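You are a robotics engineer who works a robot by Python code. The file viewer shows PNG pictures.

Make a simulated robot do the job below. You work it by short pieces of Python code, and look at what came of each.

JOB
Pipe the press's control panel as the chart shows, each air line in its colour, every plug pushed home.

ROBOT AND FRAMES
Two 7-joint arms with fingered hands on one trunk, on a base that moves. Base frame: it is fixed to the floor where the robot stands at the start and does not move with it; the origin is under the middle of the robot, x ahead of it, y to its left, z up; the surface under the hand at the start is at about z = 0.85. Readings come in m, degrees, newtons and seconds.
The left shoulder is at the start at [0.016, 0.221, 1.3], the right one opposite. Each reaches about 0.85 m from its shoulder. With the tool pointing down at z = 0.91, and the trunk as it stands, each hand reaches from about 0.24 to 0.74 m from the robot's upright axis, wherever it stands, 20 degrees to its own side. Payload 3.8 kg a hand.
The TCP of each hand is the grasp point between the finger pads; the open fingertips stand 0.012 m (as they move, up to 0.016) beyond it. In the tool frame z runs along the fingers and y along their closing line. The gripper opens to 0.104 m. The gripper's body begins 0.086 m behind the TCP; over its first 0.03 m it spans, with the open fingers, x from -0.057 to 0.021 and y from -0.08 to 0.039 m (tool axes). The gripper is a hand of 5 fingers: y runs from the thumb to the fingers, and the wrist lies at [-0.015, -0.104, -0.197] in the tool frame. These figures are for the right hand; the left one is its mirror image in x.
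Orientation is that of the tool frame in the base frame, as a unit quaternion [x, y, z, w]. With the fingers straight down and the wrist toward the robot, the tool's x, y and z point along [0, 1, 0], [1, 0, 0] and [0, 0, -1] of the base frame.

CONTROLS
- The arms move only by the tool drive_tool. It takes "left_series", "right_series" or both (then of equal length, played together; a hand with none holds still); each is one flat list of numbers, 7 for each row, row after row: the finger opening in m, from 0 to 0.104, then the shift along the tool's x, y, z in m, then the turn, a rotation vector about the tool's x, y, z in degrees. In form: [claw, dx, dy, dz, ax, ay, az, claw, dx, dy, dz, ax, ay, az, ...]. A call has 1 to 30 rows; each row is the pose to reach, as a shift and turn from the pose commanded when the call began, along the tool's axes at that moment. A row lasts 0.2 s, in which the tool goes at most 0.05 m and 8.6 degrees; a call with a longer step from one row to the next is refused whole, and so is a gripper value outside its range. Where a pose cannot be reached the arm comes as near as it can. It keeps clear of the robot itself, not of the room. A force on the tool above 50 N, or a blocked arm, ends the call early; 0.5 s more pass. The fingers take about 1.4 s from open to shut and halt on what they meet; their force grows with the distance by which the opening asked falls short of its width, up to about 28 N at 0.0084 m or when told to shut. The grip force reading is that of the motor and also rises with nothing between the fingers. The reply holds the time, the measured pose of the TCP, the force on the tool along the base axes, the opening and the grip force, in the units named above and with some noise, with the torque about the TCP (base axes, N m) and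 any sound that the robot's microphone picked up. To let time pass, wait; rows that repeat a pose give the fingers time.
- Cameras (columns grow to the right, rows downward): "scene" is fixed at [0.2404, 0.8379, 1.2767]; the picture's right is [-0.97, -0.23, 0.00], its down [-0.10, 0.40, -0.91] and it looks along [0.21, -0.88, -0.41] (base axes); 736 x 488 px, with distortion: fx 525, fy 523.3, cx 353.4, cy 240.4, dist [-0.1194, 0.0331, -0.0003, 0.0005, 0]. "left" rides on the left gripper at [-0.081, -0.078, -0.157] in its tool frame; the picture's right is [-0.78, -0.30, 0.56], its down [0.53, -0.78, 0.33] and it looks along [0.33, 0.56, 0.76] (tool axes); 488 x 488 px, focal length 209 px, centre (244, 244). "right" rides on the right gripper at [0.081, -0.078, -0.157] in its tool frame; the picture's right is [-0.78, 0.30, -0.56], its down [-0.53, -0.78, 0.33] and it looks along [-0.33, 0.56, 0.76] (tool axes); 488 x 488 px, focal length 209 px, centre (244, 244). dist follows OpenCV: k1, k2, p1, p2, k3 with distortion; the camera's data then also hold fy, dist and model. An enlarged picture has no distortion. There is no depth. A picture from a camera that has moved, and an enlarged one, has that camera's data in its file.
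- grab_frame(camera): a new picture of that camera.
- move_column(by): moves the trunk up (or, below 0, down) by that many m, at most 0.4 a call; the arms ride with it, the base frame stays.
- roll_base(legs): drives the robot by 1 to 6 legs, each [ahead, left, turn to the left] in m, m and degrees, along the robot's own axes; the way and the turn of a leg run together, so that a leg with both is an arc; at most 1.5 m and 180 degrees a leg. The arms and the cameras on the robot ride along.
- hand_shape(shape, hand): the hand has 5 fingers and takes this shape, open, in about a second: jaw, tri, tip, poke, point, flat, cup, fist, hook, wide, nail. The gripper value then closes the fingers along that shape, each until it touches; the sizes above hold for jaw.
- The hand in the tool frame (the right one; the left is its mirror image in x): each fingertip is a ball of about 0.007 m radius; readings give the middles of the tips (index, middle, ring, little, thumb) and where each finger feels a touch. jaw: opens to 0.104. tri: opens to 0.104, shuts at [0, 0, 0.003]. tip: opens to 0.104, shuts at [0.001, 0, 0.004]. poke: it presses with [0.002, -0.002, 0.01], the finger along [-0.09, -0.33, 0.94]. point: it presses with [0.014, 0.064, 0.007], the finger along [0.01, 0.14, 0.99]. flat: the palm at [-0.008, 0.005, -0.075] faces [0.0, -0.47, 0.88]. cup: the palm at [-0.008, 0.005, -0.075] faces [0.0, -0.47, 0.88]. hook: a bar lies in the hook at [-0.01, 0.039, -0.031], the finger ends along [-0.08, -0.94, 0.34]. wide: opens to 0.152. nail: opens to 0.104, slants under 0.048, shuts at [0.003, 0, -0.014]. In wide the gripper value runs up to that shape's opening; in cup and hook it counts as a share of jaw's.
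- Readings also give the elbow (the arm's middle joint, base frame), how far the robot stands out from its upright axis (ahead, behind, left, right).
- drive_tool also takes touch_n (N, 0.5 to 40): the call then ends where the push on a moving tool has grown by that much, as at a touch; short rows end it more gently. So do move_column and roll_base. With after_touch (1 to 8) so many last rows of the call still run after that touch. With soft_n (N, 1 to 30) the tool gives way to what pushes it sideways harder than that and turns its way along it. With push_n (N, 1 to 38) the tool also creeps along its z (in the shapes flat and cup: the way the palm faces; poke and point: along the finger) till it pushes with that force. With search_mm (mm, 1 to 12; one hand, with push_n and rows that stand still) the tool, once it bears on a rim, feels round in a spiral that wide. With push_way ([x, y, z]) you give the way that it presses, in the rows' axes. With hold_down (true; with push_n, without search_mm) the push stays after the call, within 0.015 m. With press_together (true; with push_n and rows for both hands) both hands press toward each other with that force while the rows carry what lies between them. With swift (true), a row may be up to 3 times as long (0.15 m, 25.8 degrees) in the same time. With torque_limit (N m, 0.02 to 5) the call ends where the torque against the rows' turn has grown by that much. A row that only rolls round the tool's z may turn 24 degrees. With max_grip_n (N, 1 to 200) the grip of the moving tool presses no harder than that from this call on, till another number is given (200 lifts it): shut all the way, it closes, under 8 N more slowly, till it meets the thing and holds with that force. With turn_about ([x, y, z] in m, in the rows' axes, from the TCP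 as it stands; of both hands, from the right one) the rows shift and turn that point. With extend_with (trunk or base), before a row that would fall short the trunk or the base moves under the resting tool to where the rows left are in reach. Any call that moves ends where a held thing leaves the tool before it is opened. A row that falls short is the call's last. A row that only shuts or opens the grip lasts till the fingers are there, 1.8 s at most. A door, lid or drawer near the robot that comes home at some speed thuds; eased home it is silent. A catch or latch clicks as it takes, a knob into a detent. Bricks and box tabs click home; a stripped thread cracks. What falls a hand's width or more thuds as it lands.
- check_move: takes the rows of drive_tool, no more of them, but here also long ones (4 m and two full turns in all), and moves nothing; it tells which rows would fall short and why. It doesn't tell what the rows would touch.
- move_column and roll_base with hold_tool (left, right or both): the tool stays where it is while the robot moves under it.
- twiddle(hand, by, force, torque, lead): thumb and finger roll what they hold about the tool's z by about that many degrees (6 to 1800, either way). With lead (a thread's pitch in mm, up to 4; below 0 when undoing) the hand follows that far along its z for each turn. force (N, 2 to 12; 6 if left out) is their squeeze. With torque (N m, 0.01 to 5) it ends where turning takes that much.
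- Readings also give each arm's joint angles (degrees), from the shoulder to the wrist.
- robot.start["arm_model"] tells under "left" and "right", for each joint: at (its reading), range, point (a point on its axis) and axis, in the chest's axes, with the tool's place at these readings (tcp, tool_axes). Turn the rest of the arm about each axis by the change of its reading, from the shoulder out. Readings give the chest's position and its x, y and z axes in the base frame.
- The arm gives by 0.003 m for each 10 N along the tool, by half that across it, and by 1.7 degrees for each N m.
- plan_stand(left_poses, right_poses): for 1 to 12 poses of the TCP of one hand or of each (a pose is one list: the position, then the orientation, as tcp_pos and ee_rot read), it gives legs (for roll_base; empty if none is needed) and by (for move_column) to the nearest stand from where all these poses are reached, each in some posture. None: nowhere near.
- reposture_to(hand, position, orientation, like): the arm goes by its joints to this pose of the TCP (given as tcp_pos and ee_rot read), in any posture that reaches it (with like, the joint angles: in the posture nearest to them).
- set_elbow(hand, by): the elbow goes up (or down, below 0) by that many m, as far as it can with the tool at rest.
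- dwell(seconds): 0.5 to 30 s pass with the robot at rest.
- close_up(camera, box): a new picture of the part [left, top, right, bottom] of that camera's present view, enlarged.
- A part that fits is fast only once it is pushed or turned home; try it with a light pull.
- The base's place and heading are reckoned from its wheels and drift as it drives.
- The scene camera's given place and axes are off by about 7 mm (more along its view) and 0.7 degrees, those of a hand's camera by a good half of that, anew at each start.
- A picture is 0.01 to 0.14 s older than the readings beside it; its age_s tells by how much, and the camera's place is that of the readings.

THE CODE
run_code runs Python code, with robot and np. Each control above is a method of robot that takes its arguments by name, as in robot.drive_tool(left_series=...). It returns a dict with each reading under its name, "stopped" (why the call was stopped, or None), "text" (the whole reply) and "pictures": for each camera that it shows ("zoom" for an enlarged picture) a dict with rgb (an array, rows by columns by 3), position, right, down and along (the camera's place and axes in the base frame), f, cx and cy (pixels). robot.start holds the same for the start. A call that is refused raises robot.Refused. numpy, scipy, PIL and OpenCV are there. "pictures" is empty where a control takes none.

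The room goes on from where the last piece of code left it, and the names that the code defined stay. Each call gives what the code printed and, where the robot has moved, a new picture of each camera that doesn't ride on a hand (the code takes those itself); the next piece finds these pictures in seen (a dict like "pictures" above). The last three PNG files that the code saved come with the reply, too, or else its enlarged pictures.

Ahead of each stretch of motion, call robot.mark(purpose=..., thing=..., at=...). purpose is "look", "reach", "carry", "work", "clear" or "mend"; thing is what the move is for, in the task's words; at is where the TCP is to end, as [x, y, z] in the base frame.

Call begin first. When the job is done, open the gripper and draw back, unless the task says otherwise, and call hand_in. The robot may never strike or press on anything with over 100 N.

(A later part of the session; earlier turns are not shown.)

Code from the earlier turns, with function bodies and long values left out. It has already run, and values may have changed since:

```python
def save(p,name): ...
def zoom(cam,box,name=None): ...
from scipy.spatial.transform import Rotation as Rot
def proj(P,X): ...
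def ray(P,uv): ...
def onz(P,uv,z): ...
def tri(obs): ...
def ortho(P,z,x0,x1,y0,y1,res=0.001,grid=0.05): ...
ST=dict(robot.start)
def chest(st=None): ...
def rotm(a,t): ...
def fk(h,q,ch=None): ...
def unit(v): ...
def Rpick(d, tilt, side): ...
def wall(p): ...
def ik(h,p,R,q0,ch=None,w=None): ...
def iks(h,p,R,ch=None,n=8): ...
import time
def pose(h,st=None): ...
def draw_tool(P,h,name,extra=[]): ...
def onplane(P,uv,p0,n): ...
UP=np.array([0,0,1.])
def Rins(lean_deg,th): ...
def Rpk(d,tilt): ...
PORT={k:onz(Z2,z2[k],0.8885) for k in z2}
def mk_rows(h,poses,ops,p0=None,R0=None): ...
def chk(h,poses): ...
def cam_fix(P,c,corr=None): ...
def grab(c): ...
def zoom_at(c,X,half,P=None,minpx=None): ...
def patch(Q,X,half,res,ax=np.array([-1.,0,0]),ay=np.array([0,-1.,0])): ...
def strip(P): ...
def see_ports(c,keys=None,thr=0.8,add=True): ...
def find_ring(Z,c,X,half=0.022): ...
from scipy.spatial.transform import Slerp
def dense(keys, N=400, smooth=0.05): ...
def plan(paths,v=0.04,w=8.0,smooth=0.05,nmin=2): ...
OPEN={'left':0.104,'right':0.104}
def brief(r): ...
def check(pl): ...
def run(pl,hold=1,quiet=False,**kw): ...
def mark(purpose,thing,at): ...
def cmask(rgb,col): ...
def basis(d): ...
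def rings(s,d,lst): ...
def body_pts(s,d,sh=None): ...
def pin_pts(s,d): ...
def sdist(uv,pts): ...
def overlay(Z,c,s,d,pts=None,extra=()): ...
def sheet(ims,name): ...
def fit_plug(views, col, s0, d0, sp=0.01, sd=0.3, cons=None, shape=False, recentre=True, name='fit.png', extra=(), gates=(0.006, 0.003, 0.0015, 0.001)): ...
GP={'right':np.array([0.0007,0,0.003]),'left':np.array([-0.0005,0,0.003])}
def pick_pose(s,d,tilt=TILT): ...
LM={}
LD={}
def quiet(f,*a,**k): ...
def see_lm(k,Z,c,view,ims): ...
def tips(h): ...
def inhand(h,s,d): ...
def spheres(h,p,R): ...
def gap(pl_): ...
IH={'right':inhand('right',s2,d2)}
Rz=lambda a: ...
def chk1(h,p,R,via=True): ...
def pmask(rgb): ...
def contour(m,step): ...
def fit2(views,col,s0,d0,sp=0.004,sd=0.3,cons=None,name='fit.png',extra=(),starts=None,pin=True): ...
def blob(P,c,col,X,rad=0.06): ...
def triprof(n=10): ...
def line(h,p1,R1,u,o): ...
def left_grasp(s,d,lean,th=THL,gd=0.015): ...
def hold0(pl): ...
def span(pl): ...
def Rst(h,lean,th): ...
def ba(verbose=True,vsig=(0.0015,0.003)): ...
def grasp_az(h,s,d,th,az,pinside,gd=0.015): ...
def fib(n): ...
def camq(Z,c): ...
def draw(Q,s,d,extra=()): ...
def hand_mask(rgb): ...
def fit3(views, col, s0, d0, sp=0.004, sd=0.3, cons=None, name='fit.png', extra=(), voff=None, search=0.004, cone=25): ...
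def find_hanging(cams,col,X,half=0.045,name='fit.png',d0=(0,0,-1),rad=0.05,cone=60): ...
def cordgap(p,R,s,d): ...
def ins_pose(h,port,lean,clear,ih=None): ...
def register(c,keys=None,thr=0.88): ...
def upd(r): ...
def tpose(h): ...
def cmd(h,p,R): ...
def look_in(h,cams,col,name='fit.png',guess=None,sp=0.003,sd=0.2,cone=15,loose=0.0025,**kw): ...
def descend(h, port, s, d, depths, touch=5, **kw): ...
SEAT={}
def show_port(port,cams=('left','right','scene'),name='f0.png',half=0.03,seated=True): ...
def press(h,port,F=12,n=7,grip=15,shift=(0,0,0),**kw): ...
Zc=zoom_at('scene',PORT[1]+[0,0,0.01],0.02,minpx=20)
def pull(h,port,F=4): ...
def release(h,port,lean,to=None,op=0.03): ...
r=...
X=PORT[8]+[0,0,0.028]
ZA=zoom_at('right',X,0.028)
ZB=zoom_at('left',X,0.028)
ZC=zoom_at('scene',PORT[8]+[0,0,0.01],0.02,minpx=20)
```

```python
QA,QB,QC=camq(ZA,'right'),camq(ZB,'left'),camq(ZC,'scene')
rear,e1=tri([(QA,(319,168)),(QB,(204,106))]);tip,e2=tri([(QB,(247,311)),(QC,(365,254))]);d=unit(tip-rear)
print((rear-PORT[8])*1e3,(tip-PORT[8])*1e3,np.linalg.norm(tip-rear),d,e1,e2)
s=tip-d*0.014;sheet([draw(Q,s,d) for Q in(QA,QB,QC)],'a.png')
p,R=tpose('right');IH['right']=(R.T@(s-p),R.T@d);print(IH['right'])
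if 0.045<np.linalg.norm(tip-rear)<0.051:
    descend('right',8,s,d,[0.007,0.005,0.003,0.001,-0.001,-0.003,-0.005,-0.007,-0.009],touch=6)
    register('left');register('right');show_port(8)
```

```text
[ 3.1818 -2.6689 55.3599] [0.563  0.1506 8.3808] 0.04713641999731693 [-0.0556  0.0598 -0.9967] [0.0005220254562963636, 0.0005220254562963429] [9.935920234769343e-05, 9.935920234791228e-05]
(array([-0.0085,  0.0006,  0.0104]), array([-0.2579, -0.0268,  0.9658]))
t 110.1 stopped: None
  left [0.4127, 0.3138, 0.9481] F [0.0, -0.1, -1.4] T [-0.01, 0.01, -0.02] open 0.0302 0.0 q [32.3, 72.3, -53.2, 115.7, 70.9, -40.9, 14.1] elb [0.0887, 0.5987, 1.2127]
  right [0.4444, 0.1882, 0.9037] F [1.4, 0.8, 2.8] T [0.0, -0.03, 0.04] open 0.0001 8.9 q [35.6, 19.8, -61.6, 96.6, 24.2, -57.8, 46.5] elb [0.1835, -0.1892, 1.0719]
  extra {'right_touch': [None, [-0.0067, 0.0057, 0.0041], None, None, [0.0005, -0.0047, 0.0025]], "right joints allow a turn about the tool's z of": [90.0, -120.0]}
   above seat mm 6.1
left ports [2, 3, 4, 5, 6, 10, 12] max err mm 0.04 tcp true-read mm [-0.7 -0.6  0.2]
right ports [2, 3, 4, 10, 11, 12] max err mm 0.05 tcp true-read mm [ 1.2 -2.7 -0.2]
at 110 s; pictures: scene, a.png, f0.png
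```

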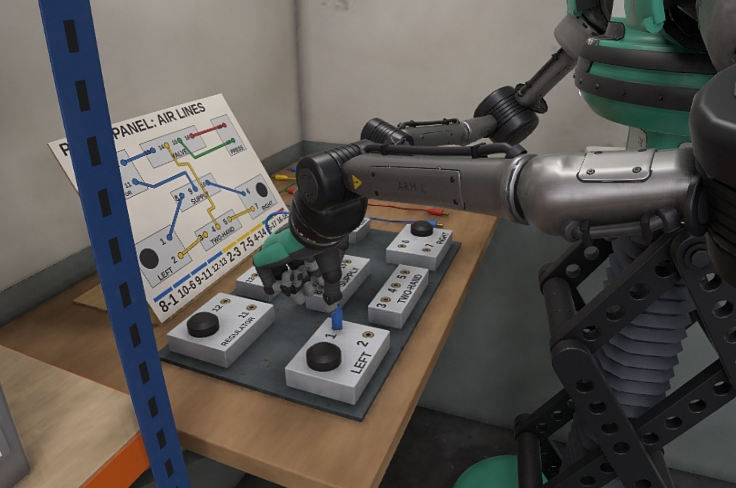

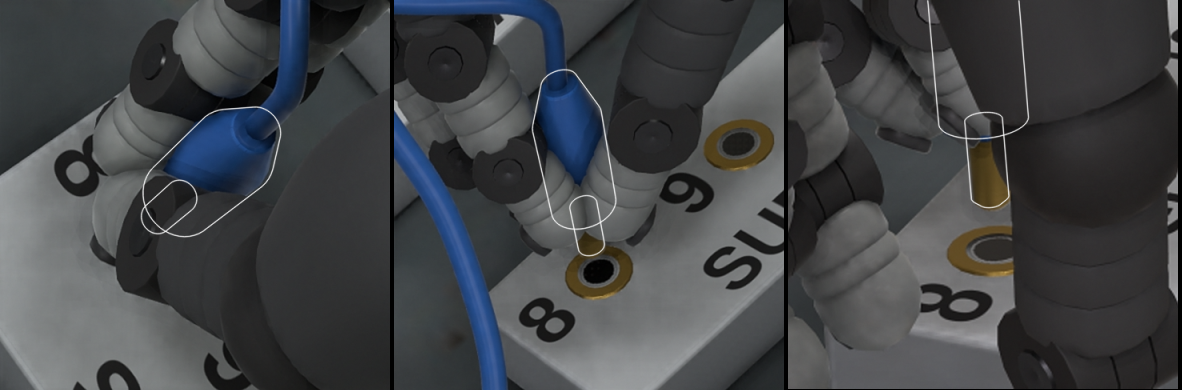

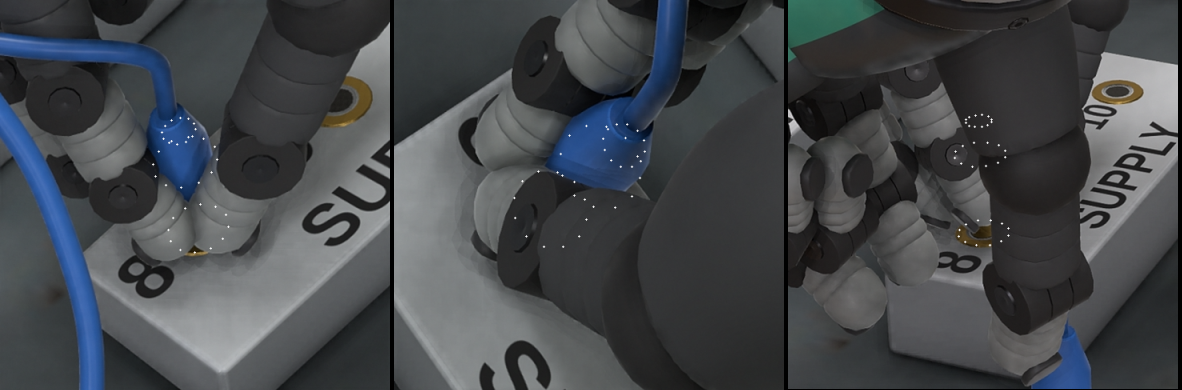

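```python
pt,Rt=tpose('right');p,R=pose('right')
tgt=PORT[8]+[0,0,0.006+0.017]-Rt@np.array([-0.0005,-0.001,0.0045]);dl=tgt-pt;print(dl)
ps=[(p,R)]*2+[(p+dl*a,R) for a in(0.2,0.6,0.9,1,1,1)]
mark('mend','plug in port 8 (grip higher)',p+dl)
r=run({'right':(ps,[0.024]*6+[0,0])},hold=1,max_grip_n=14)
SEAT['right']=pose('right')[0][2]-0.006
register('left');register('right');show_port(8)
```

```text
[ 0.0037 -0.004   0.0089]
t 113.8 stopped: None
  left [0.4128, 0.3137, 0.9481] F [-0.5, 0.6, 1.0] T [-0.01, -0.02, -0.01] open 0.0302 0.1 q [32.3, 72.3, -53.2, 115.8, 70.9, -40.9, 14.1] elb [0.0887, 0.5987, 1.2127]
  right [0.4487, 0.1843, 0.9105] F [0.7, -1.4, -0.9] T [-0.07, 0.0, -0.01] open 0.0044 10.3 q [36.2, 20.3, -61.0, 97.0, 25.3, -58.5, 45.9] elb [0.1906, -0.1932, 1.077]
  extra {'left_mean force': [-0.18, -0.19, -0.22], 'right_mean force': [0.95, -0.49, 0.14], 'right_touch': [[0.006, 0.0028, 0.0041], [-0.0041, 0.0022, 0.0115], None, None, [0.001, -0.0098, 0.0023]], "right joints allow a turn about the tool's z of": [90.0, -120.0]}
left ports [2, 3, 4, 5, 6, 10, 12, 13, 17] max err mm 0.07 tcp true-read mm [-0.6 -0.6  0.1]
right ports [2, 3, 4, 10, 11, 12] max err mm 0.07 tcp true-read mm [ 0.9 -1.3  1.1]
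at 114 s; pictures: scene, f0.png
```

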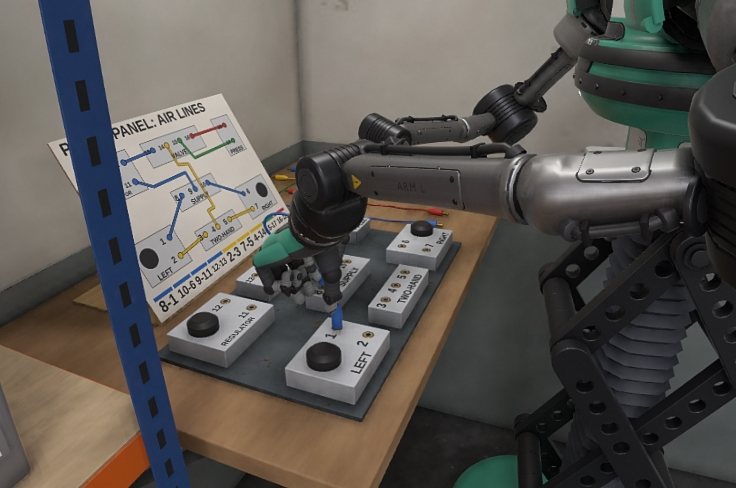

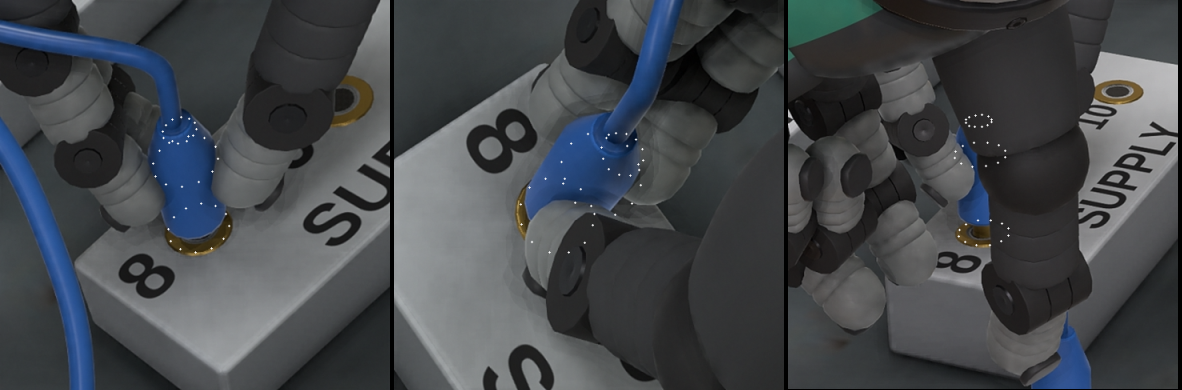

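```python
r=press('right',8,F=19,n=8,grip=20)
register('left');register('right');show_port(8)
```

```text
t 115.7 stopped: None
  left [0.4118, 0.3127, 0.9483] F [0.0, -0.3, -0.3] T [-0.01, 0.03, 0.01] open 0.0302 0.1 q [32.3, 72.3, -53.2, 115.7, 70.9, -40.9, 14.1] elb [0.0867, 0.5977, 1.215]
  right [0.4468, 0.1828, 0.9023] F [-6.3, -7.8, 18.0] T [-0.05, 0.06, 0.03] open 0.0018 19.6 q [35.4, 20.3, -61.2, 95.9, 25.0, -56.8, 45.5] elb [0.1874, -0.1904, 1.0739]
  extra {'left_mean force': [0.02, 0.03, -0.03], 'right_mean force': [-3.41, -6.08, 12.76], 'right_touch': [[0.0081, 0.004, 0.0033], [-0.0048, -0.0028, 0.0023], None, None, [0.001, -0.0057, 0.0015]], "right joints allow a turn about the tool's z of": [90.0, -120.0]}
   above seat mm -2.2
left ports [2, 3, 4, 5, 6, 10, 12] max err mm 0.06 tcp true-read mm [ 1.9 -0.5  0.4]
right ports [2, 3, 4, 10, 11, 12] max err mm 0.06 tcp true-read mm [ 1.  -1.6  0.5]
at 116 s; pictures: scene, f0.png
```

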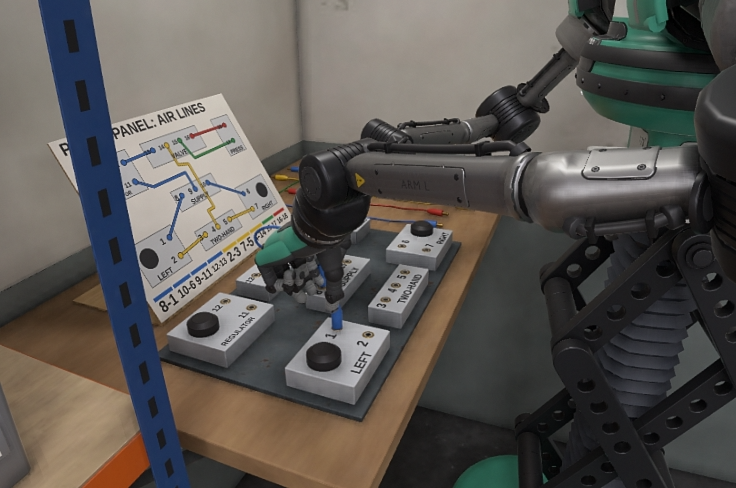

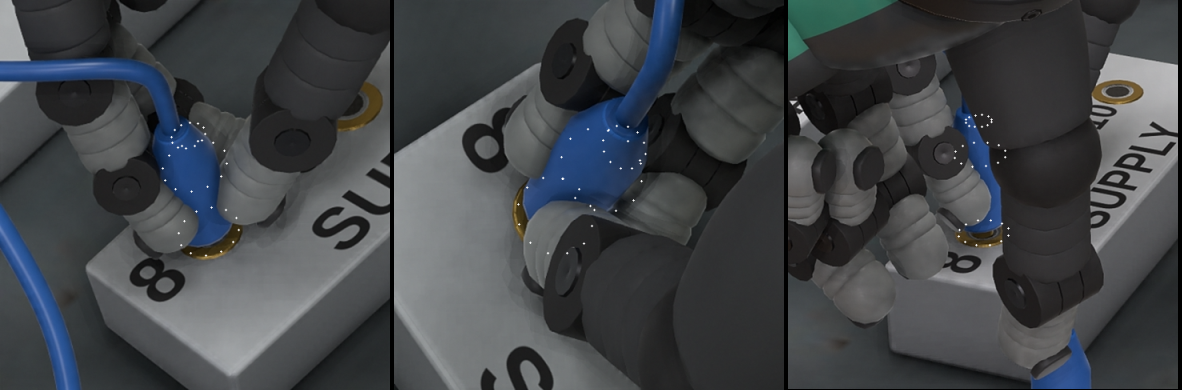

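```python
p,R=pose('right');F=np.array(ST['right_force']);relax=F*np.array([0.00018,0.00018,0.00032])
ps=[(p+relax*0.5,R),(p+relax,R),(p+relax,R),(p+relax+[0,0,0.004],R),(p+relax+[0,0,0.008],R),(p+relax+[0,0,0.0095],R)]
mark('mend','plug in port 8 (grip anew)',p+[0,0,0.009])
r=run({'right':(ps,[0.026]*6)},hold=2);print(ST['right_fingertips'])
register('left');register('right');show_port(8)
p,R=tpose('right');print('plug axis in tool at 22 mm',R.T@(PORT[8]+[0,0,0.022]-p),R.T@[0,0,-1.])
```

```text
t 117.4 stopped: None
  left [0.4138, 0.3145, 0.9475] F [0.1, 0.5, 0.7] T [-0.03, 0.0, -0.02] open 0.0302 0.1 q [32.3, 72.3, -53.2, 115.8, 70.9, -40.9, 14.1] elb [0.0885, 0.5979, 1.2131]
  right [0.4473, 0.1833, 0.9085] F [-0.4, -0.3, 0.4] T [0.0, 0.02, -0.02] open 0.0266 0.0 q [35.6, 20.4, -60.9, 97.2, 25.0, -58.3, 45.8] elb [0.1881, -0.1932, 1.075]
  extra {'left_mean force': [0.31, 0.22, -0.16], 'right_mean force': [0.5, -0.38, -0.05], "right joints allow a turn about the tool's z of": [90.0, -130.0]}
[[0.0077, 0.0196, 0.004], [-0.0088, 0.0202, 0.0037], [-0.0252, -0.0063, -0.055], [-0.0361, -0.0085, -0.0618], [-0.0003, -0.0211, 0.0027]]
left ports [2, 3, 4, 5, 6, 10, 12, 17] max err mm 0.07 tcp true-read mm [-0.4  0.3  0.2]
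right ports [2, 3, 4, 10, 11, 12] max err mm 0.06 tcp true-read mm [ 0.4 -2.2  0.3]
plug axis in tool at 22 mm [-0.      0.0007  0.0021] [-0.2626 -0.0275  0.9645]
at 117 s; pictures: scene, f0.png
```

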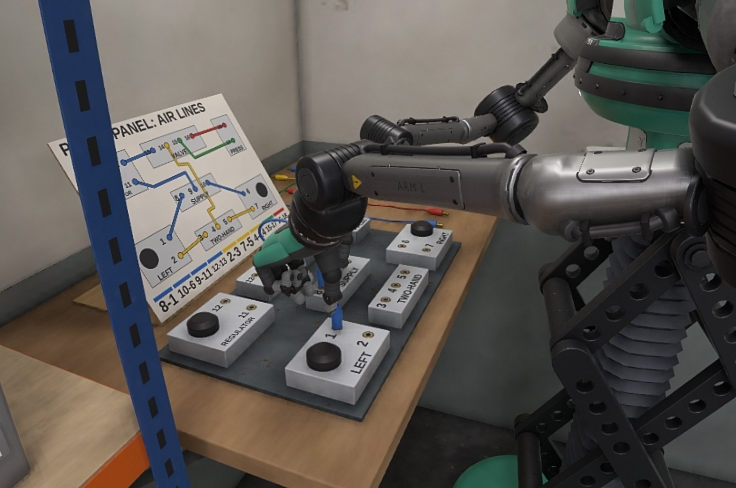

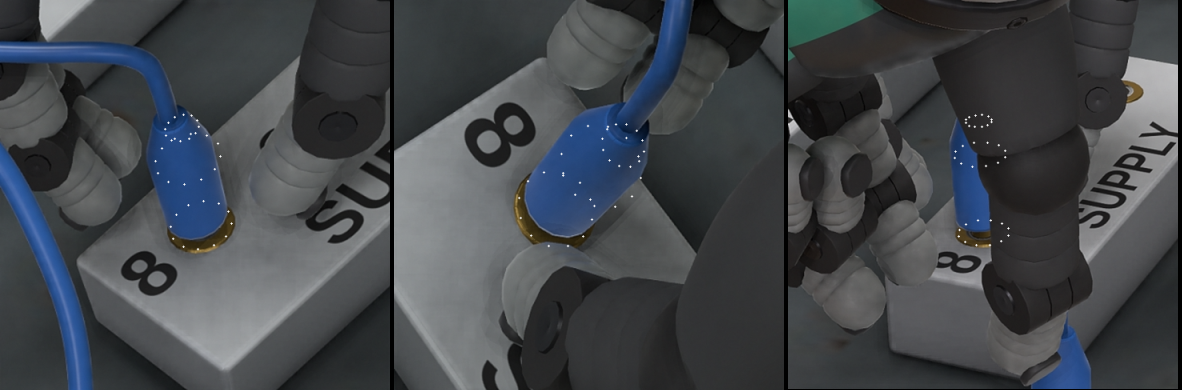

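```python
Rn=Rst('right',-68,32);pn=PORT[8]+[0.0007,0.0005,0.004+0.019]-Rn@np.array([-0.001,-0.001,0.0045]);pc,Rc=cmd('right',pn,Rn)
ps,_=line('right',pc,Rc,triprof(5),0);ps+=[ps[-1]]*2
print(gap({'right':(ps,0)}))
mark('mend','plug in port 8 (grip anew)',pc)
r=run({'right':(ps,[0.026]*5+[0,0])},hold=2,max_grip_n=12);print(ST['right_fingertips'])
SEAT['right']=pose('right')[0][2]-0.004
register('left');register('right');show_port(8)
```

```text
(0.084, 0, 8, 8)
t 120.8 stopped: None
  left [0.4138, 0.3144, 0.9475] F [-0.5, -0.5, 0.4] T [0.01, -0.03, 0.0] open 0.0302 0.0 q [32.3, 72.3, -53.2, 115.8, 70.9, -40.9, 14.1] elb [0.0885, 0.5979, 1.2131]
  right [0.452, 0.1821, 0.9116] F [0.2, -0.9, 0.9] T [-0.05, -0.03, 0.01] open 0.0036 9.4 q [33.2, 23.6, -55.8, 93.4, 44.3, -46.7, 38.5] elb [0.1807, -0.2051, 1.0739]
  extra {'left_mean force': [-0.45, -0.29, -0.05], 'right_mean force': [0.2, -0.48, 0.64], 'right_touch': [[0.0069, 0.0007, 0.0032], [-0.0049, 0.0015, 0.0088], None, None, [0.0011, -0.0109, 0.004]], "right joints allow a turn about the tool's z of": [140.0, -100.0]}
[[0.0103, 0.0051, 0.0044], [-0.0088, 0.0056, 0.0033], [-0.0257, -0.0068, -0.0619], [-0.0361, -0.0068, -0.0681], [-0.0007, -0.0156, 0.0036]]
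left ports [2, 3, 4, 5, 6, 10, 12, 17] max err mm 0.09 tcp true-read mm [-0.3  0.1  0.2]
right ports [2, 3, 4, 10, 11, 12] max err mm 0.05 tcp true-read mm [-0.5 -2.7 -0.4]
at 121 s; pictures: scene, f0.png
```

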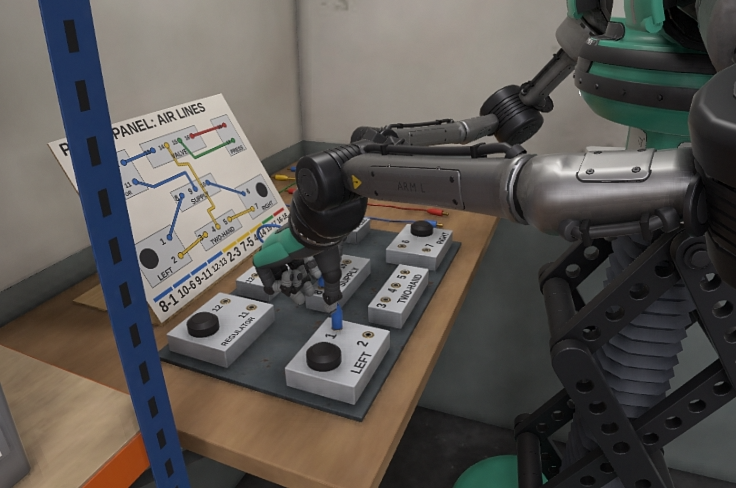

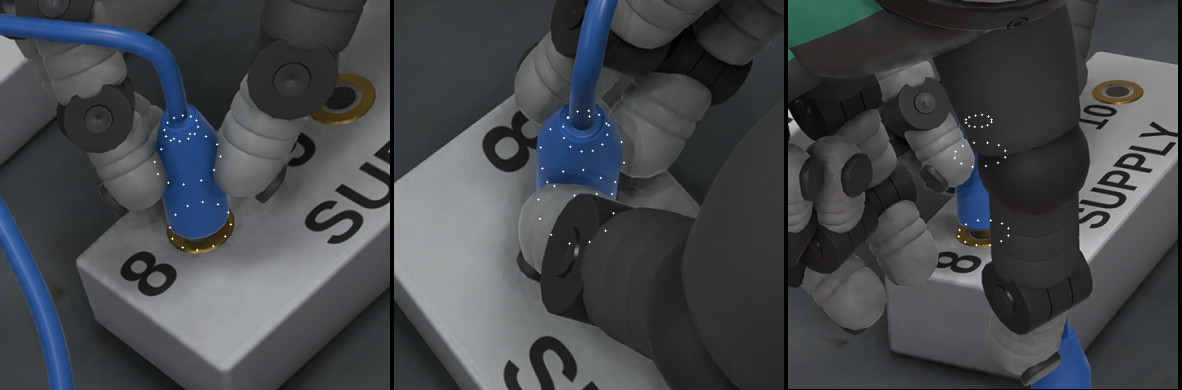

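```python
r=press('right',8,F=18,n=8,grip=14)
register('left');register('right');show_port(8)
```

```text
t 122.5 stopped: None
  left [0.4126, 0.3144, 0.948] F [1.1, 0.2, -0.5] T [0.0, 0.04, -0.01] open 0.0302 0.0 q [32.3, 72.3, -53.2, 115.7, 70.9, -40.9, 14.1] elb [0.0884, 0.5999, 1.2125]
  right [0.4528, 0.1831, 0.9043] F [-1.7, -3.2, 16.5] T [-0.01, 0.07, 0.02] open 0.0028 13.6 q [32.8, 23.3, -55.9, 91.9, 44.8, -44.9, 37.2] elb [0.1768, -0.208, 1.0747]
  extra {'left_mean force': [0.06, 0.04, -0.07], 'right_mean force': [-0.69, -1.98, 11.71], 'right_touch': [[0.0074, 0.0018, 0.0024], [-0.0054, 0.0016, 0.0113], None, None, [0.0022, -0.0109, 0.0034]], "right joints allow a turn about the tool's z of": [140.0, -90.0], 'heard': 'snap'}
   above seat mm -3.3
left ports [2, 3, 4, 5, 6, 10, 12, 17] max err mm 0.08 tcp true-read mm [0.1 0.  0.2]
right ports [2, 3, 4, 10, 11, 12] max err mm 0.05 tcp true-read mm [ 0.6 -3.4  0.1]
at 123 s; pictures: scene, f0.png
```

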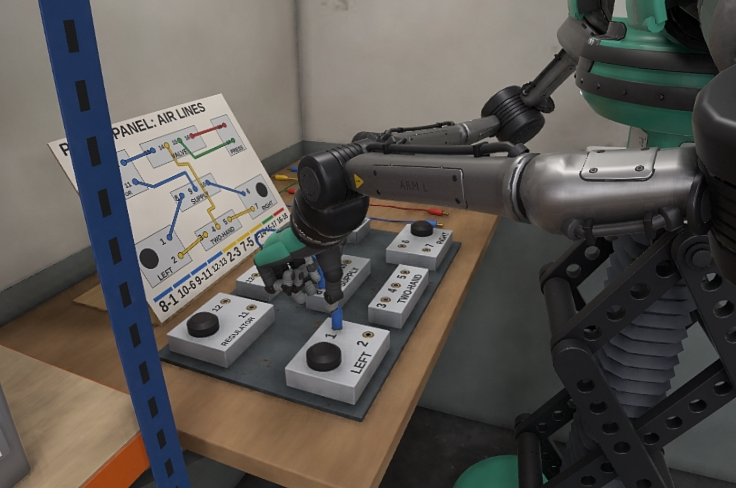

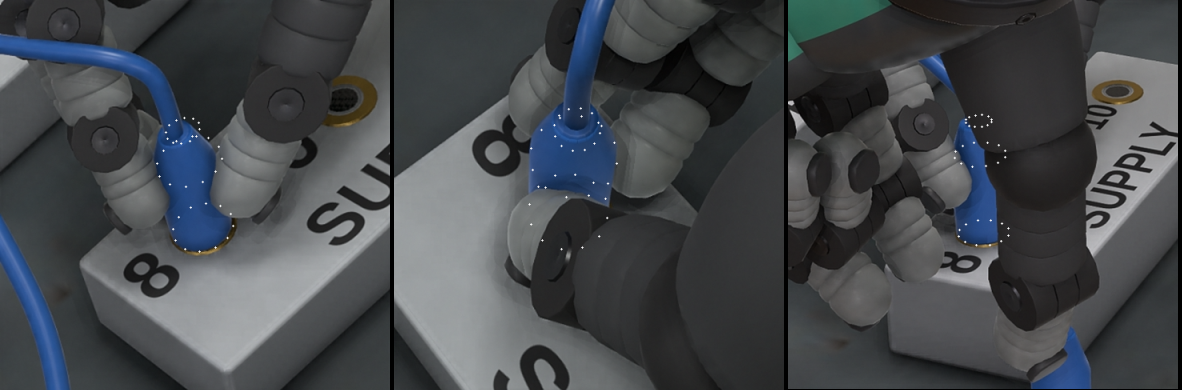

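```python
def pull(h,port,F=4):
    p,R=pose(h);Fv=np.array(ST[h+'_force']);f0=max(0,Fv[2]);base=f0*0.00054;lat=np.r_[Fv[:2]*0.0002,0]
    zs=([base*0.4,base*0.8] if f0>4 else [])+[base+0.0005,base+0.0016,base+0.0022,base+0.0022]
    mark('work','light pull on plug in port %d'%port,p+[0,0,zs[-1]*0.3])
    r=run({h:([(p+lat+[0,0,z],R) for z in zs],[0.0]*len(zs))},hold=0,quiet=True)
    print('pull: F',r[h+'_force'],'rose mm %.1f'%((pose(h)[0][2]-p[2])*1e3),'stopped',r['stopped'],r.get('heard'));return r
r=pull('right',8)
if r['right_force'][2]<-1.5:
    r=release('right',8,-68);brief(r)
    register('left');register('right');show_port(8,name='f0.png')
    sheet([grab('left')['rgb'],grab('right')['rgb']],'hands.png')
```

```text
pull: F [-1.3, -0.4, -0.2] rose mm 1.5 stopped None None
at 124 s; pictures: scene
```

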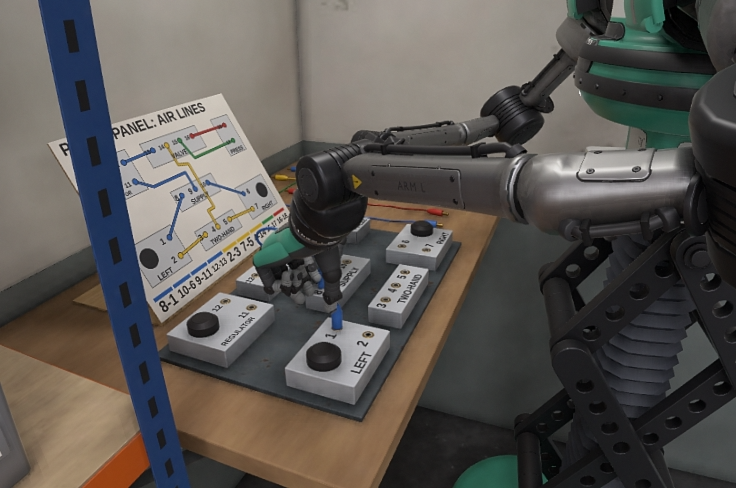

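```python
def pull(h,port,F=4,n=None):
    p,R=pose(h);n=n or (7 if ST[h+'_force'][2]>5 else 4)
    mark('work','light pull on plug in port %d'%port,p+[0,0,0.003])
    r=run({h:([(p,R)]*n,[0.0]*n)},hold=0,quiet=True,push_n=F,push_way=[float(a) for a in R.T@UP])
    print('pull: F',r[h+'_force'],'rose mm %.1f'%((pose(h)[0][2]-p[2])*1e3),'stopped',r['stopped'],r.get('heard'));return r
r=pull('right',8)
if r['right_force'][2]<-1.5:
    r=release('right',8,-68);brief(r)
    register('left');register('right');show_port(8,name='f0.png')
    sheet([grab('left')['rgb'],grab('right')['rgb']],'hands.png')
```

```text
pull: F [-0.6, -2.4, -4.4] rose mm 3.2 stopped None None
t 127.0 stopped: None
  left [0.4137, 0.3152, 0.9474] F [-0.4, 0.4, 0.1] T [0.02, -0.01, 0.03] open 0.0302 0.0 q [32.3, 72.3, -53.2, 115.7, 70.9, -40.8, 14.0] elb [0.0874, 0.6015, 1.2151]
  right [0.465, 0.1507, 0.9545] F [0.6, -0.8, 0.3] T [-0.04, 0.02, 0.01] open 0.0297 0.0 q [35.6, 28.4, -52.2, 98.1, 50.4, -51.1, 36.8] elb [0.1824, -0.2316, 1.0881]
  extra {"right joints allow a turn about the tool's z of": [150.0, -110.0]}
left ports [2, 3, 4, 5, 6, 9, 10, 12, 14, 16, 17, 18] max err mm 0.11 tcp true-read mm [ 0.5 -0.1 -0.1]
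right ports [2, 3, 4, 5, 10, 11] max err mm 0.04 tcp true-read mm [-0.1 -1.2 -2.7]
at 127 s; pictures: scene, f0.png, hands.png
```

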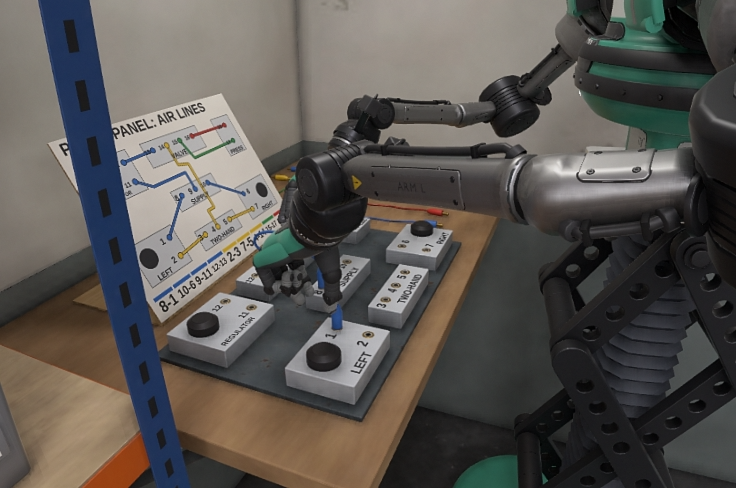

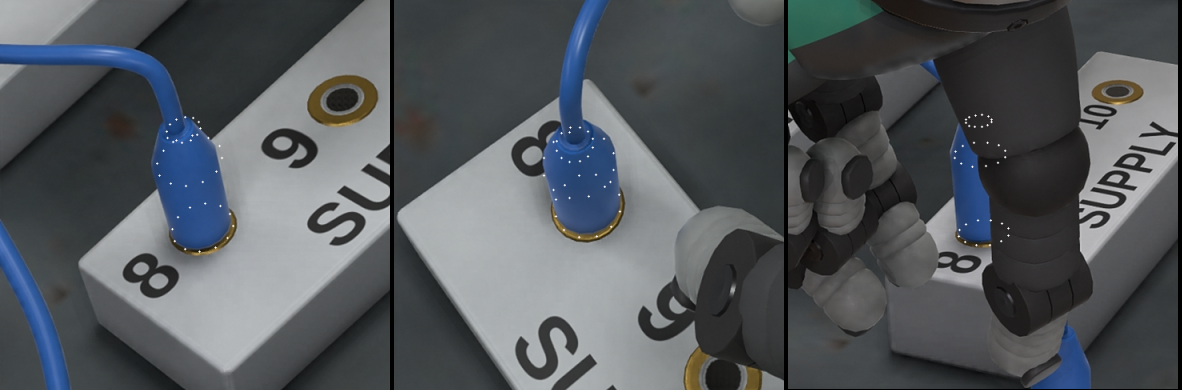

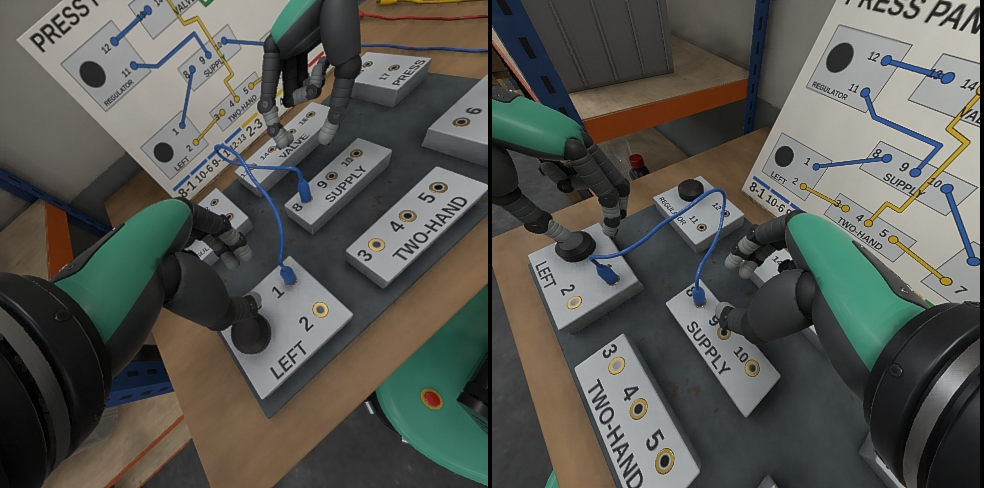

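```python
def flat_grasp(s,d,gd=0.0135,side=-1):
    d=unit([d[0],d[1],0]);x=side*d;z=-UP;R=np.stack([x,np.cross(z,x),z],1);return s-d*gd-R@np.array([0,0,0.0045]),R
def mid(Ra,Rb,a): return Slerp([0,1],Rot.from_matrix([Ra,Rb]))(a).as_matrix()
LW=(np.array([0.45,0.10,1.05]),Rst('left',85,33))
def go_pick(k,what,lw=LW,zs=1.05):
    pg,Rg=flat_grasp(LM[k],LD[k]);r0,l0=pose('right'),pose('left');pre=pg+[0,0,0.032]
    pl=plan({'right':[(0.2,np.r_[r0[0][:2]+[-0.01,-0.03],max(r0[0][2],zs-0.03)],mid(r0[1],Rg,0.1),0.032),(0.78,np.r_[pre[:2]+[0.03,0.0],0.985],mid(r0[1],Rg,0.92),0.032),(1,pre,Rg,0.032)],
             'left':[(0.3,np.r_[l0[0][:2],lw[0][2]],l0[1],0.036),(1,lw[0],lw[1],0.038)]},smooth=0.07)
    g=gap(pl);print(g)
    if check(pl) and g[0]>0.02:
        mark('reach',what,pre);run(pl,hold=1);return True
print(LM['B1n'],LD['B1n'])
if go_pick('B1n','blue air line 10-6, near plug'):
    V=[(zoom_at(c,LM['B1n']-LD['B1n']*0.01,0.04),c) for c in('right','left','scene')]
    s,d=fit3(V,'blue',LM['B1n'],LD['B1n'],sp=0.005,sd=0.1,cone=10,search=0.008,voff={'right':0,'left':0.002,'scene':0.002},cons=lambda s,d:[d[2]/0.01,(s[2]-0.8562)/0.001],extra=tips('right'))
```

```text
[ 0.3102 -0.1626  0.8558] [-0.9945  0.1047  0.    ]
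(0.141, 17, 6, 0)
18 rows: every row is in reach
t 131.1 stopped: None
  left [0.4499, 0.0999, 1.0508] F [0.4, 0.0, -0.3] T [0.02, 0.0, -0.01] open 0.0364 0.1 q [42.0, 40.4, -53.6, 119.2, 40.1, -61.4, 70.6] elb [0.1868, 0.5, 1.1332]
  right [0.3229, -0.163, 0.8898] F [0.4, -0.6, -0.3] T [-0.02, -0.01, 0.02] open 0.0311 0.0 q [47.2, 54.2, -80.3, 117.2, 42.4, -113.4, 158.8] elb [0.1588, -0.3334, 1.1705]
  extra {"left joints allow a turn about the tool's z of": [210.0, -120.0], "right joints allow a turn about the tool's z of": [10.0, -120.0]}
plug [ 0.3073 -0.1591  0.8554] [-0.989  0.145  0.006] [('rb', 59), ('rp', 14), ('lb', 53), ('lp', 30), ('sb', 30), ('sp', 16)] offs [ 0.   0.  -0.4 -2.  -2.4 -1.3]
at 131 s; pictures: scene, fit.png
```

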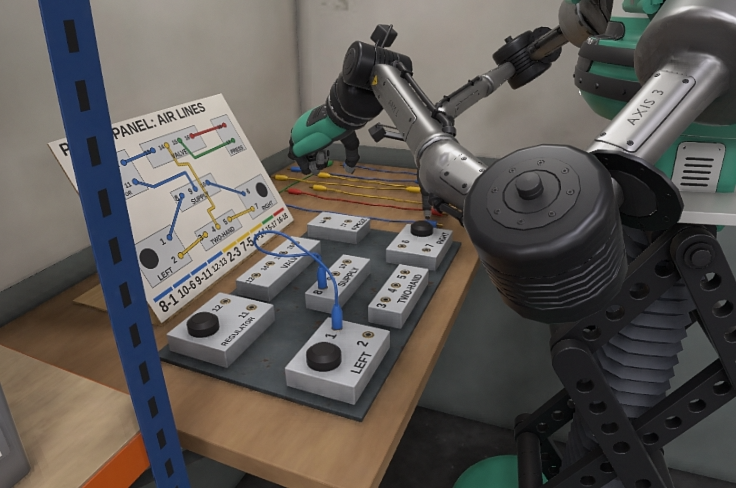

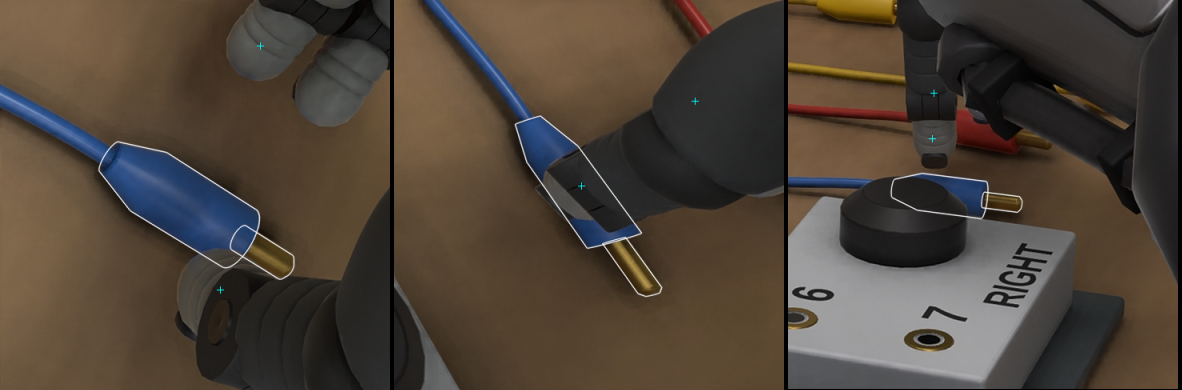

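```python
def pick_down(s,d,what,side=-1,gd=0.013):
    pg,Rg=flat_grasp(s,d,gd,side);p0,R0=pose('right');zt=0.8645
    u=triprof(5);ps=[(np.r_[(p0+(pg-p0)*min(1,(i+1)/2.5))[:2],p0[2]+(zt-p0[2])*a],mid(R0,Rg,min(1,(i+1)/2.5))) for i,a in enumerate(u)]
    mark('reach',what,pg);r=run({'right':(ps,[0.032,0.031,0.03,0.029,0.028])},hold=0,touch_n=5,quiet=True);print(r['stopped'],r['right_tcp_pos'],r['right_force'])
    p,R=pose('right')
    r=run({'right':([(p,R)]*6,[0.028,0.028,0.028,0,0,0])},hold=0,push_n=3,max_grip_n=8)
    p,R=pose('right');IH['right']=(R.T@(s-p),R.T@d);return r
r=pick_down(s,d,'blue air line 10-6, near plug')
look_in('right',['right','left'],'blue',cone=10)
```

```text
None [0.321, -0.1613, 0.8634] [0.1, -0.1, 0.3]
t 135.5 stopped: None
  left [0.4496, 0.1, 1.051] F [-0.6, -0.2, -0.5] T [0.01, 0.02, 0.0] open 0.0364 0.0 q [42.0, 40.4, -53.6, 119.2, 40.1, -61.3, 70.6] elb [0.1868, 0.5, 1.1332]
  right [0.3201, -0.1602, 0.863] F [-0.7, -0.2, 3.7] T [-0.01, 0.01, -0.02] open 0.0057 8.1 q [44.7, 51.9, -80.5, 112.8, 41.2, -111.1, 160.8] elb [0.1584, -0.3276, 1.159]
  extra {'left_mean force': [-0.03, 0.08, 0.07], 'right_mean force': [-0.19, -0.61, 2.91], 'right_touch': [[0.0079, 0.0058, 0.0077], [-0.0084, 0.0049, 0.005], None, None, [0.0003, -0.0088, 0.0052]], "right joints allow a turn about the tool's z of": [10.0, -130.0]}
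plug [ 0.3078 -0.1579  0.8572] [-0.992  0.118  0.049] [('rb', 42), ('rp', 6), ('lb', 43), ('lp', 16)] offs [ 0.  -0.  -1.3 -0.4]
  in hand right [-0.0125 -0.0005  0.0058] [-0.999  0.027 -0.047] angle -92.7 touch along/radial [(np.float64(-20.3), np.float64(6.9)), (np.float64(-3.9), np.float64(5.6)), (np.float64(-13.0), np.float64(8.0))]
at 136 s; pictures: scene, fit.png
```

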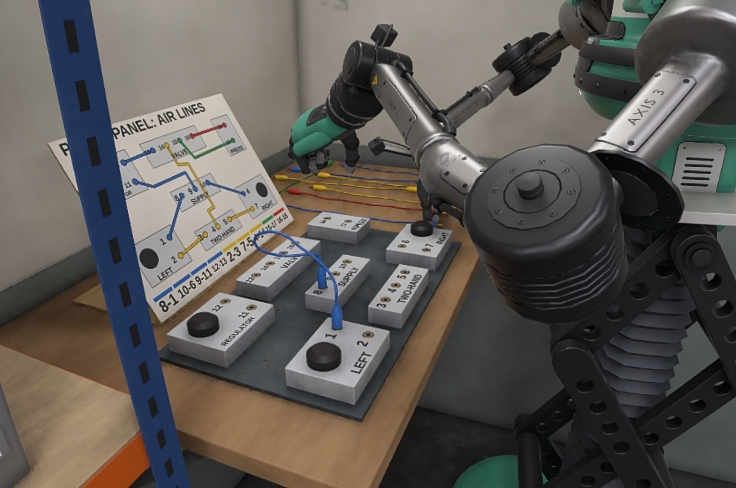

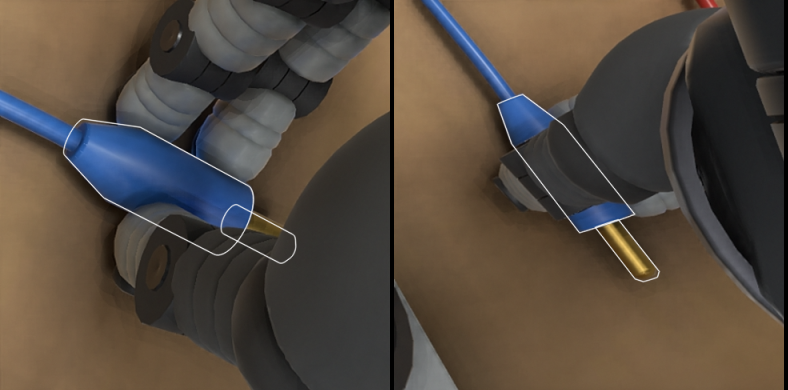

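```python
RD=np.array([[0,1.,0],[1,0,0],[0,0,-1]])
HB=np.array([0.47,-0.17])
def cat(*pls):
    return {h:(sum([list(p[h][0]) for p in pls],[]),sum([list(p[h][1]) for p in pls],[])) for h in pls[0]}
def timed(h,keys,n,sm=0.8,p0=None):
    # keys: (row,p,R,opening); corners rounded over about sm rows
    st=p0 or pose(h);ks=[(0,st[0],st[1],OPEN[h])]+[(k[0]/n,)+tuple(k[1:]) for k in keys];P,Rr,O=dense(ks,N=n*10,smooth=sm/n)
    return ([(P[i*10],Rr[i*10].as_matrix()) for i in range(1,n+1)],[float(O[i*10]) for i in range(1,n+1)])
def steps(pl):
    out={}
    for h,(ps,os) in pl.items():
        q=[pose(h)]+list(ps);out[h]=(round(max(np.linalg.norm(a[0]-b[0]) for a,b in zip(q,q[1:])),3),round(max(np.degrees(Rot.from_matrix(a[1].T@b[1]).magnitude()) for a,b in zip(q,q[1:])),1))
    return out
def okpl(pl,mg=0.02):
    g=gap(pl);st=steps(pl);print('gap',g,'steps',st);return check(pl) and g[0]>mg and all(a<0.049 and b<8.5 for a,b in st.values())
THL=33
def lift_plan(Bstart,via=None,n0=0):
    r0,l0=pose('right'),pose('left');H=np.r_[HB+[0,-0.04]];u=unit(HB-Bstart[:2]);Ps=np.r_[H+0.10*u,1.165]
    keys=[(1,r0[0]+[0,0,0.008],r0[1],0),(4,r0[0]+[0.012,0,0.09],mid(r0[1],RD,0.12),0),(12+n0,Ps,mid(r0[1],RD,0.8),0),(16+n0,np.r_[H,1.172],RD,0),(20+n0,np.r_[H,1.2],RD,0),(24+n0,np.r_[H,1.262],RD,0),(25+n0,np.r_[H,1.264],RD,0)]
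    pre=np.r_[HB+[0.004,0.055],0.962];RL=Rst('left',85,THL)
    R_=timed('right',keys,25+n0);L_=timed('left',[(15+n0,l0[0],l0[1],0.038),(20+n0,np.array([0.465,-0.02,1.0]),RL,0.038),(24+n0,pre,RL,0.038),(25+n0,pre,RL,0.038)],25+n0)
    return {'right':(R_[0],[0.0]*len(R_[0])),'left':L_}
pl=lift_plan(LM['B1f'])
if okpl(pl):
    mark('carry','blue air line 10-6',pl['right'][0][-1][0]);run(pl,hold=4)
    sheet([grab('left')['rgb'],grab('right')['rgb']],'hands.png')
```

```text
gap (0.127, 7, 8, 8) steps {'right': (np.float64(0.027), np.float64(8.4)), 'left': (np.float64(0.026), np.float64(0.1))}
25 rows: every row is in reach
t 141.4 stopped: None
  left [0.4722, -0.1146, 0.9613] F [-0.2, -0.4, 0.1] T [0.01, -0.02, 0.01] open 0.0364 0.1 q [45.4, 1.2, -67.4, 80.4, 18.1, -54.6, 78.6] elb [0.2268, 0.3072, 1.0941]
  right [0.4705, -0.2111, 1.2607] F [-0.1, -0.2, 0.0] T [-0.02, 0.01, 0.0] open 0.0054 7.8 q [87.5, 74.1, -58.4, 111.3, 77.4, -86.6, 35.2] elb [0.1206, -0.3877, 1.3108]
  extra {'left_mean force': [0.22, -0.06, -0.23], 'right_mean force': [-0.05, 0.17, -0.26], 'right_touch': [[0.0098, 0.0043, 0.0056], [-0.0092, 0.0046, 0.0047], None, None, [0.0007, -0.0074, 0.0046]], "left joints allow a turn about the tool's z of": [40.0, -50.0], "right joints allow a turn about the tool's z of": [130.0, -110.0]}
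at 142 s; pictures: scene, hands.png
```

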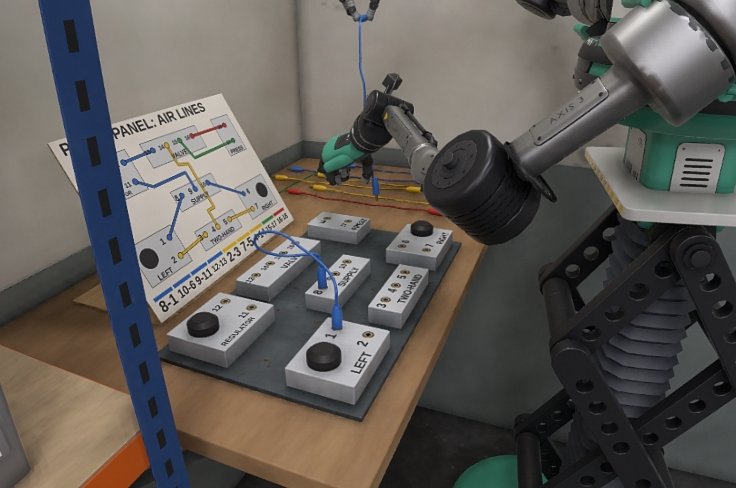

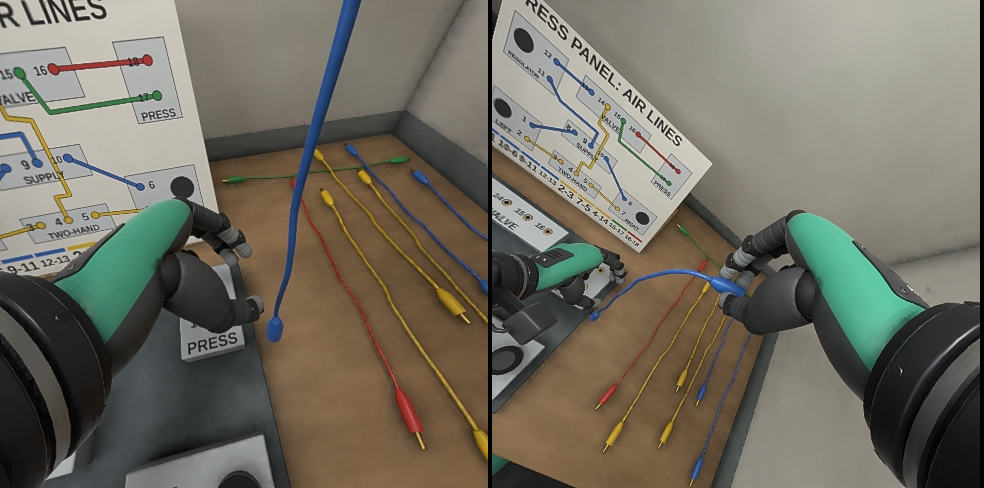

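```python
def settle(c,col,X,n=8,half=0.08,tol=0.0012):
    last=None;hist=[]
    for i in range(n):
        Z=zoom_at(c,X,half);b=blob(Z,c,col,X,rad=half)
        cur=None if b is None else onplane(b[0],b[1],np.asarray(X,float),np.asarray(b[0]['along']));hist.append(None if cur is None else (cur*1e3).round().tolist())
        if cur is not None and last is not None and np.linalg.norm(cur-last)<tol: break
        last=cur;time.sleep(1.45)
    print('settle',hist);return cur
X=settle('left','blue',[0.46,-0.17,0.945])
sB,dB=find_hanging(['left','scene','right'],'blue',X,cone=30,rad=0.035)
```

```text
settle [[461.0, -139.0, 938.0], [462.0, -140.0, 939.0], [462.0, -140.0, 939.0]]
plug [ 0.4632 -0.1425  0.9203] [ 0.004 -0.031 -1.   ] [('lb', 23), ('sb', 43), ('sp', 13), ('rb', 12), ('rp', 0)] offs [-0.  -0.   0.3 -0.2 -0.1  1. ]
at 145 s; pictures: fit.png
```

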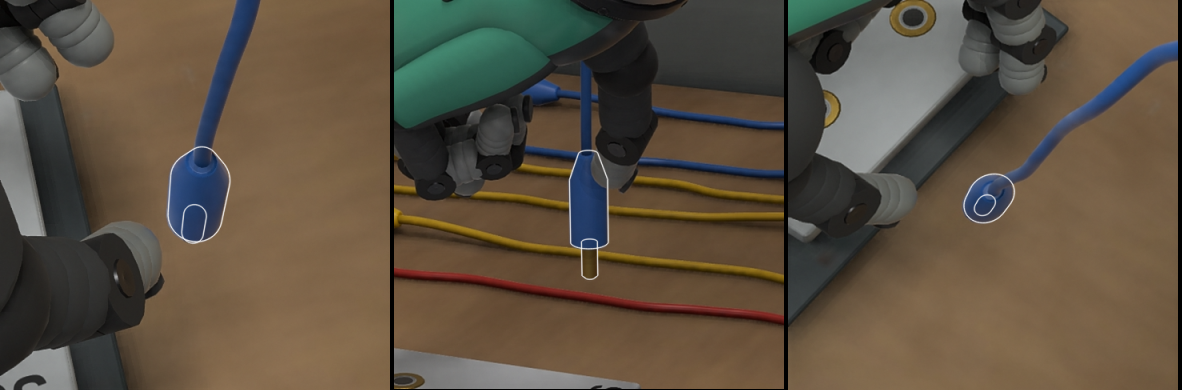

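```python
def air_grasp(h,s,d,R,what,gd=0.0175,grip=9):
    pg=s-d*gd-R@(GP[h]+[0,-0.001,0]);p0,R0=pose(h);n=int(np.clip(np.ceil(np.linalg.norm(pg-p0)/0.0075),3,8))
    e=unit(R[:,2]-d*(R[:,2]@d));off=p0-pg;along=off@e;rest=off-along*e;u=triprof(n)
    ps=[(pg+along*e*(1-a)+rest*max(0,1-a*1.7),mid(R0,R,min(1,a*1.7))) for a in u];ps+=[ps[-1]]*3
    mark('reach',what,pg);r=run({h:(ps,list(np.linspace(OPEN[h],0.027,n+1)[1:])+[0,0,0])},hold=0,max_grip_n=grip)
    p,R=pose(h);IH[h]=(R.T@(s-p),R.T@d);return r
def align(R,d):
    v=np.cross([0,0,-1.],d);n=np.linalg.norm(v);return Rot.from_rotvec(v*(np.arcsin(n)/n if n>1e-6 else 1)).as_matrix()@R
r=air_grasp('left',sB,dB,align(Rst('left',85,THL),dB),'blue air line 10-6, hanging plug')
look_in('left',['left','scene','right'],'blue',cone=20)
```

```text
t 147.8 stopped: None
  left [0.4654, -0.1418, 0.9427] F [0.2, 0.7, -0.4] T [0.0, 0.03, -0.02] open 0.007 6.5 q [45.7, -2.4, -71.1, 74.5, 15.5, -49.7, 83.2] elb [0.2253, 0.2886, 1.1013]
  right [0.4704, -0.211, 1.2608] F [-1.2, 0.2, -0.6] T [0.0, 0.01, 0.02] open 0.0063 7.2 q [87.4, 74.1, -58.5, 111.4, 77.3, -86.5, 35.2] elb [0.1266, -0.3883, 1.3094]
  extra {'left_mean force': [-0.19, -0.04, -0.1], 'left_touch': [[-0.0049, 0.004, 0.0003], [0.0066, 0.006, 0.0046], None, None, [0.0011, -0.007, 0.0017]], 'right_mean force': [-0.12, -0.13, -0.29], 'right_touch': [[0.009, 0.0057, 0.0049], [-0.0099, 0.0071, 0.0042], None, None, [0.0006, -0.0076, 0.0037]], "left joints allow a turn about the tool's z of": [90.0, -40.0]}
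plug [ 0.4647 -0.144   0.9219] [-0.071 -0.118 -0.991] [('lb', 14), ('sb', 28), ('sp', 9), ('rb', 8)] offs [ 0.  -0.  -0.1  1.8  1.7 -0.7]
  in hand left [ 0.01   -0.0006  0.0184] [ 0.463 -0.066  0.884] angle 27.6 touch along/radial [(np.float64(-23.2), np.float64(5.7)), (np.float64(-14.2), np.float64(6.6)), (np.float64(-18.5), np.float64(7.6))]
at 148 s; pictures: scene, fit.png
```

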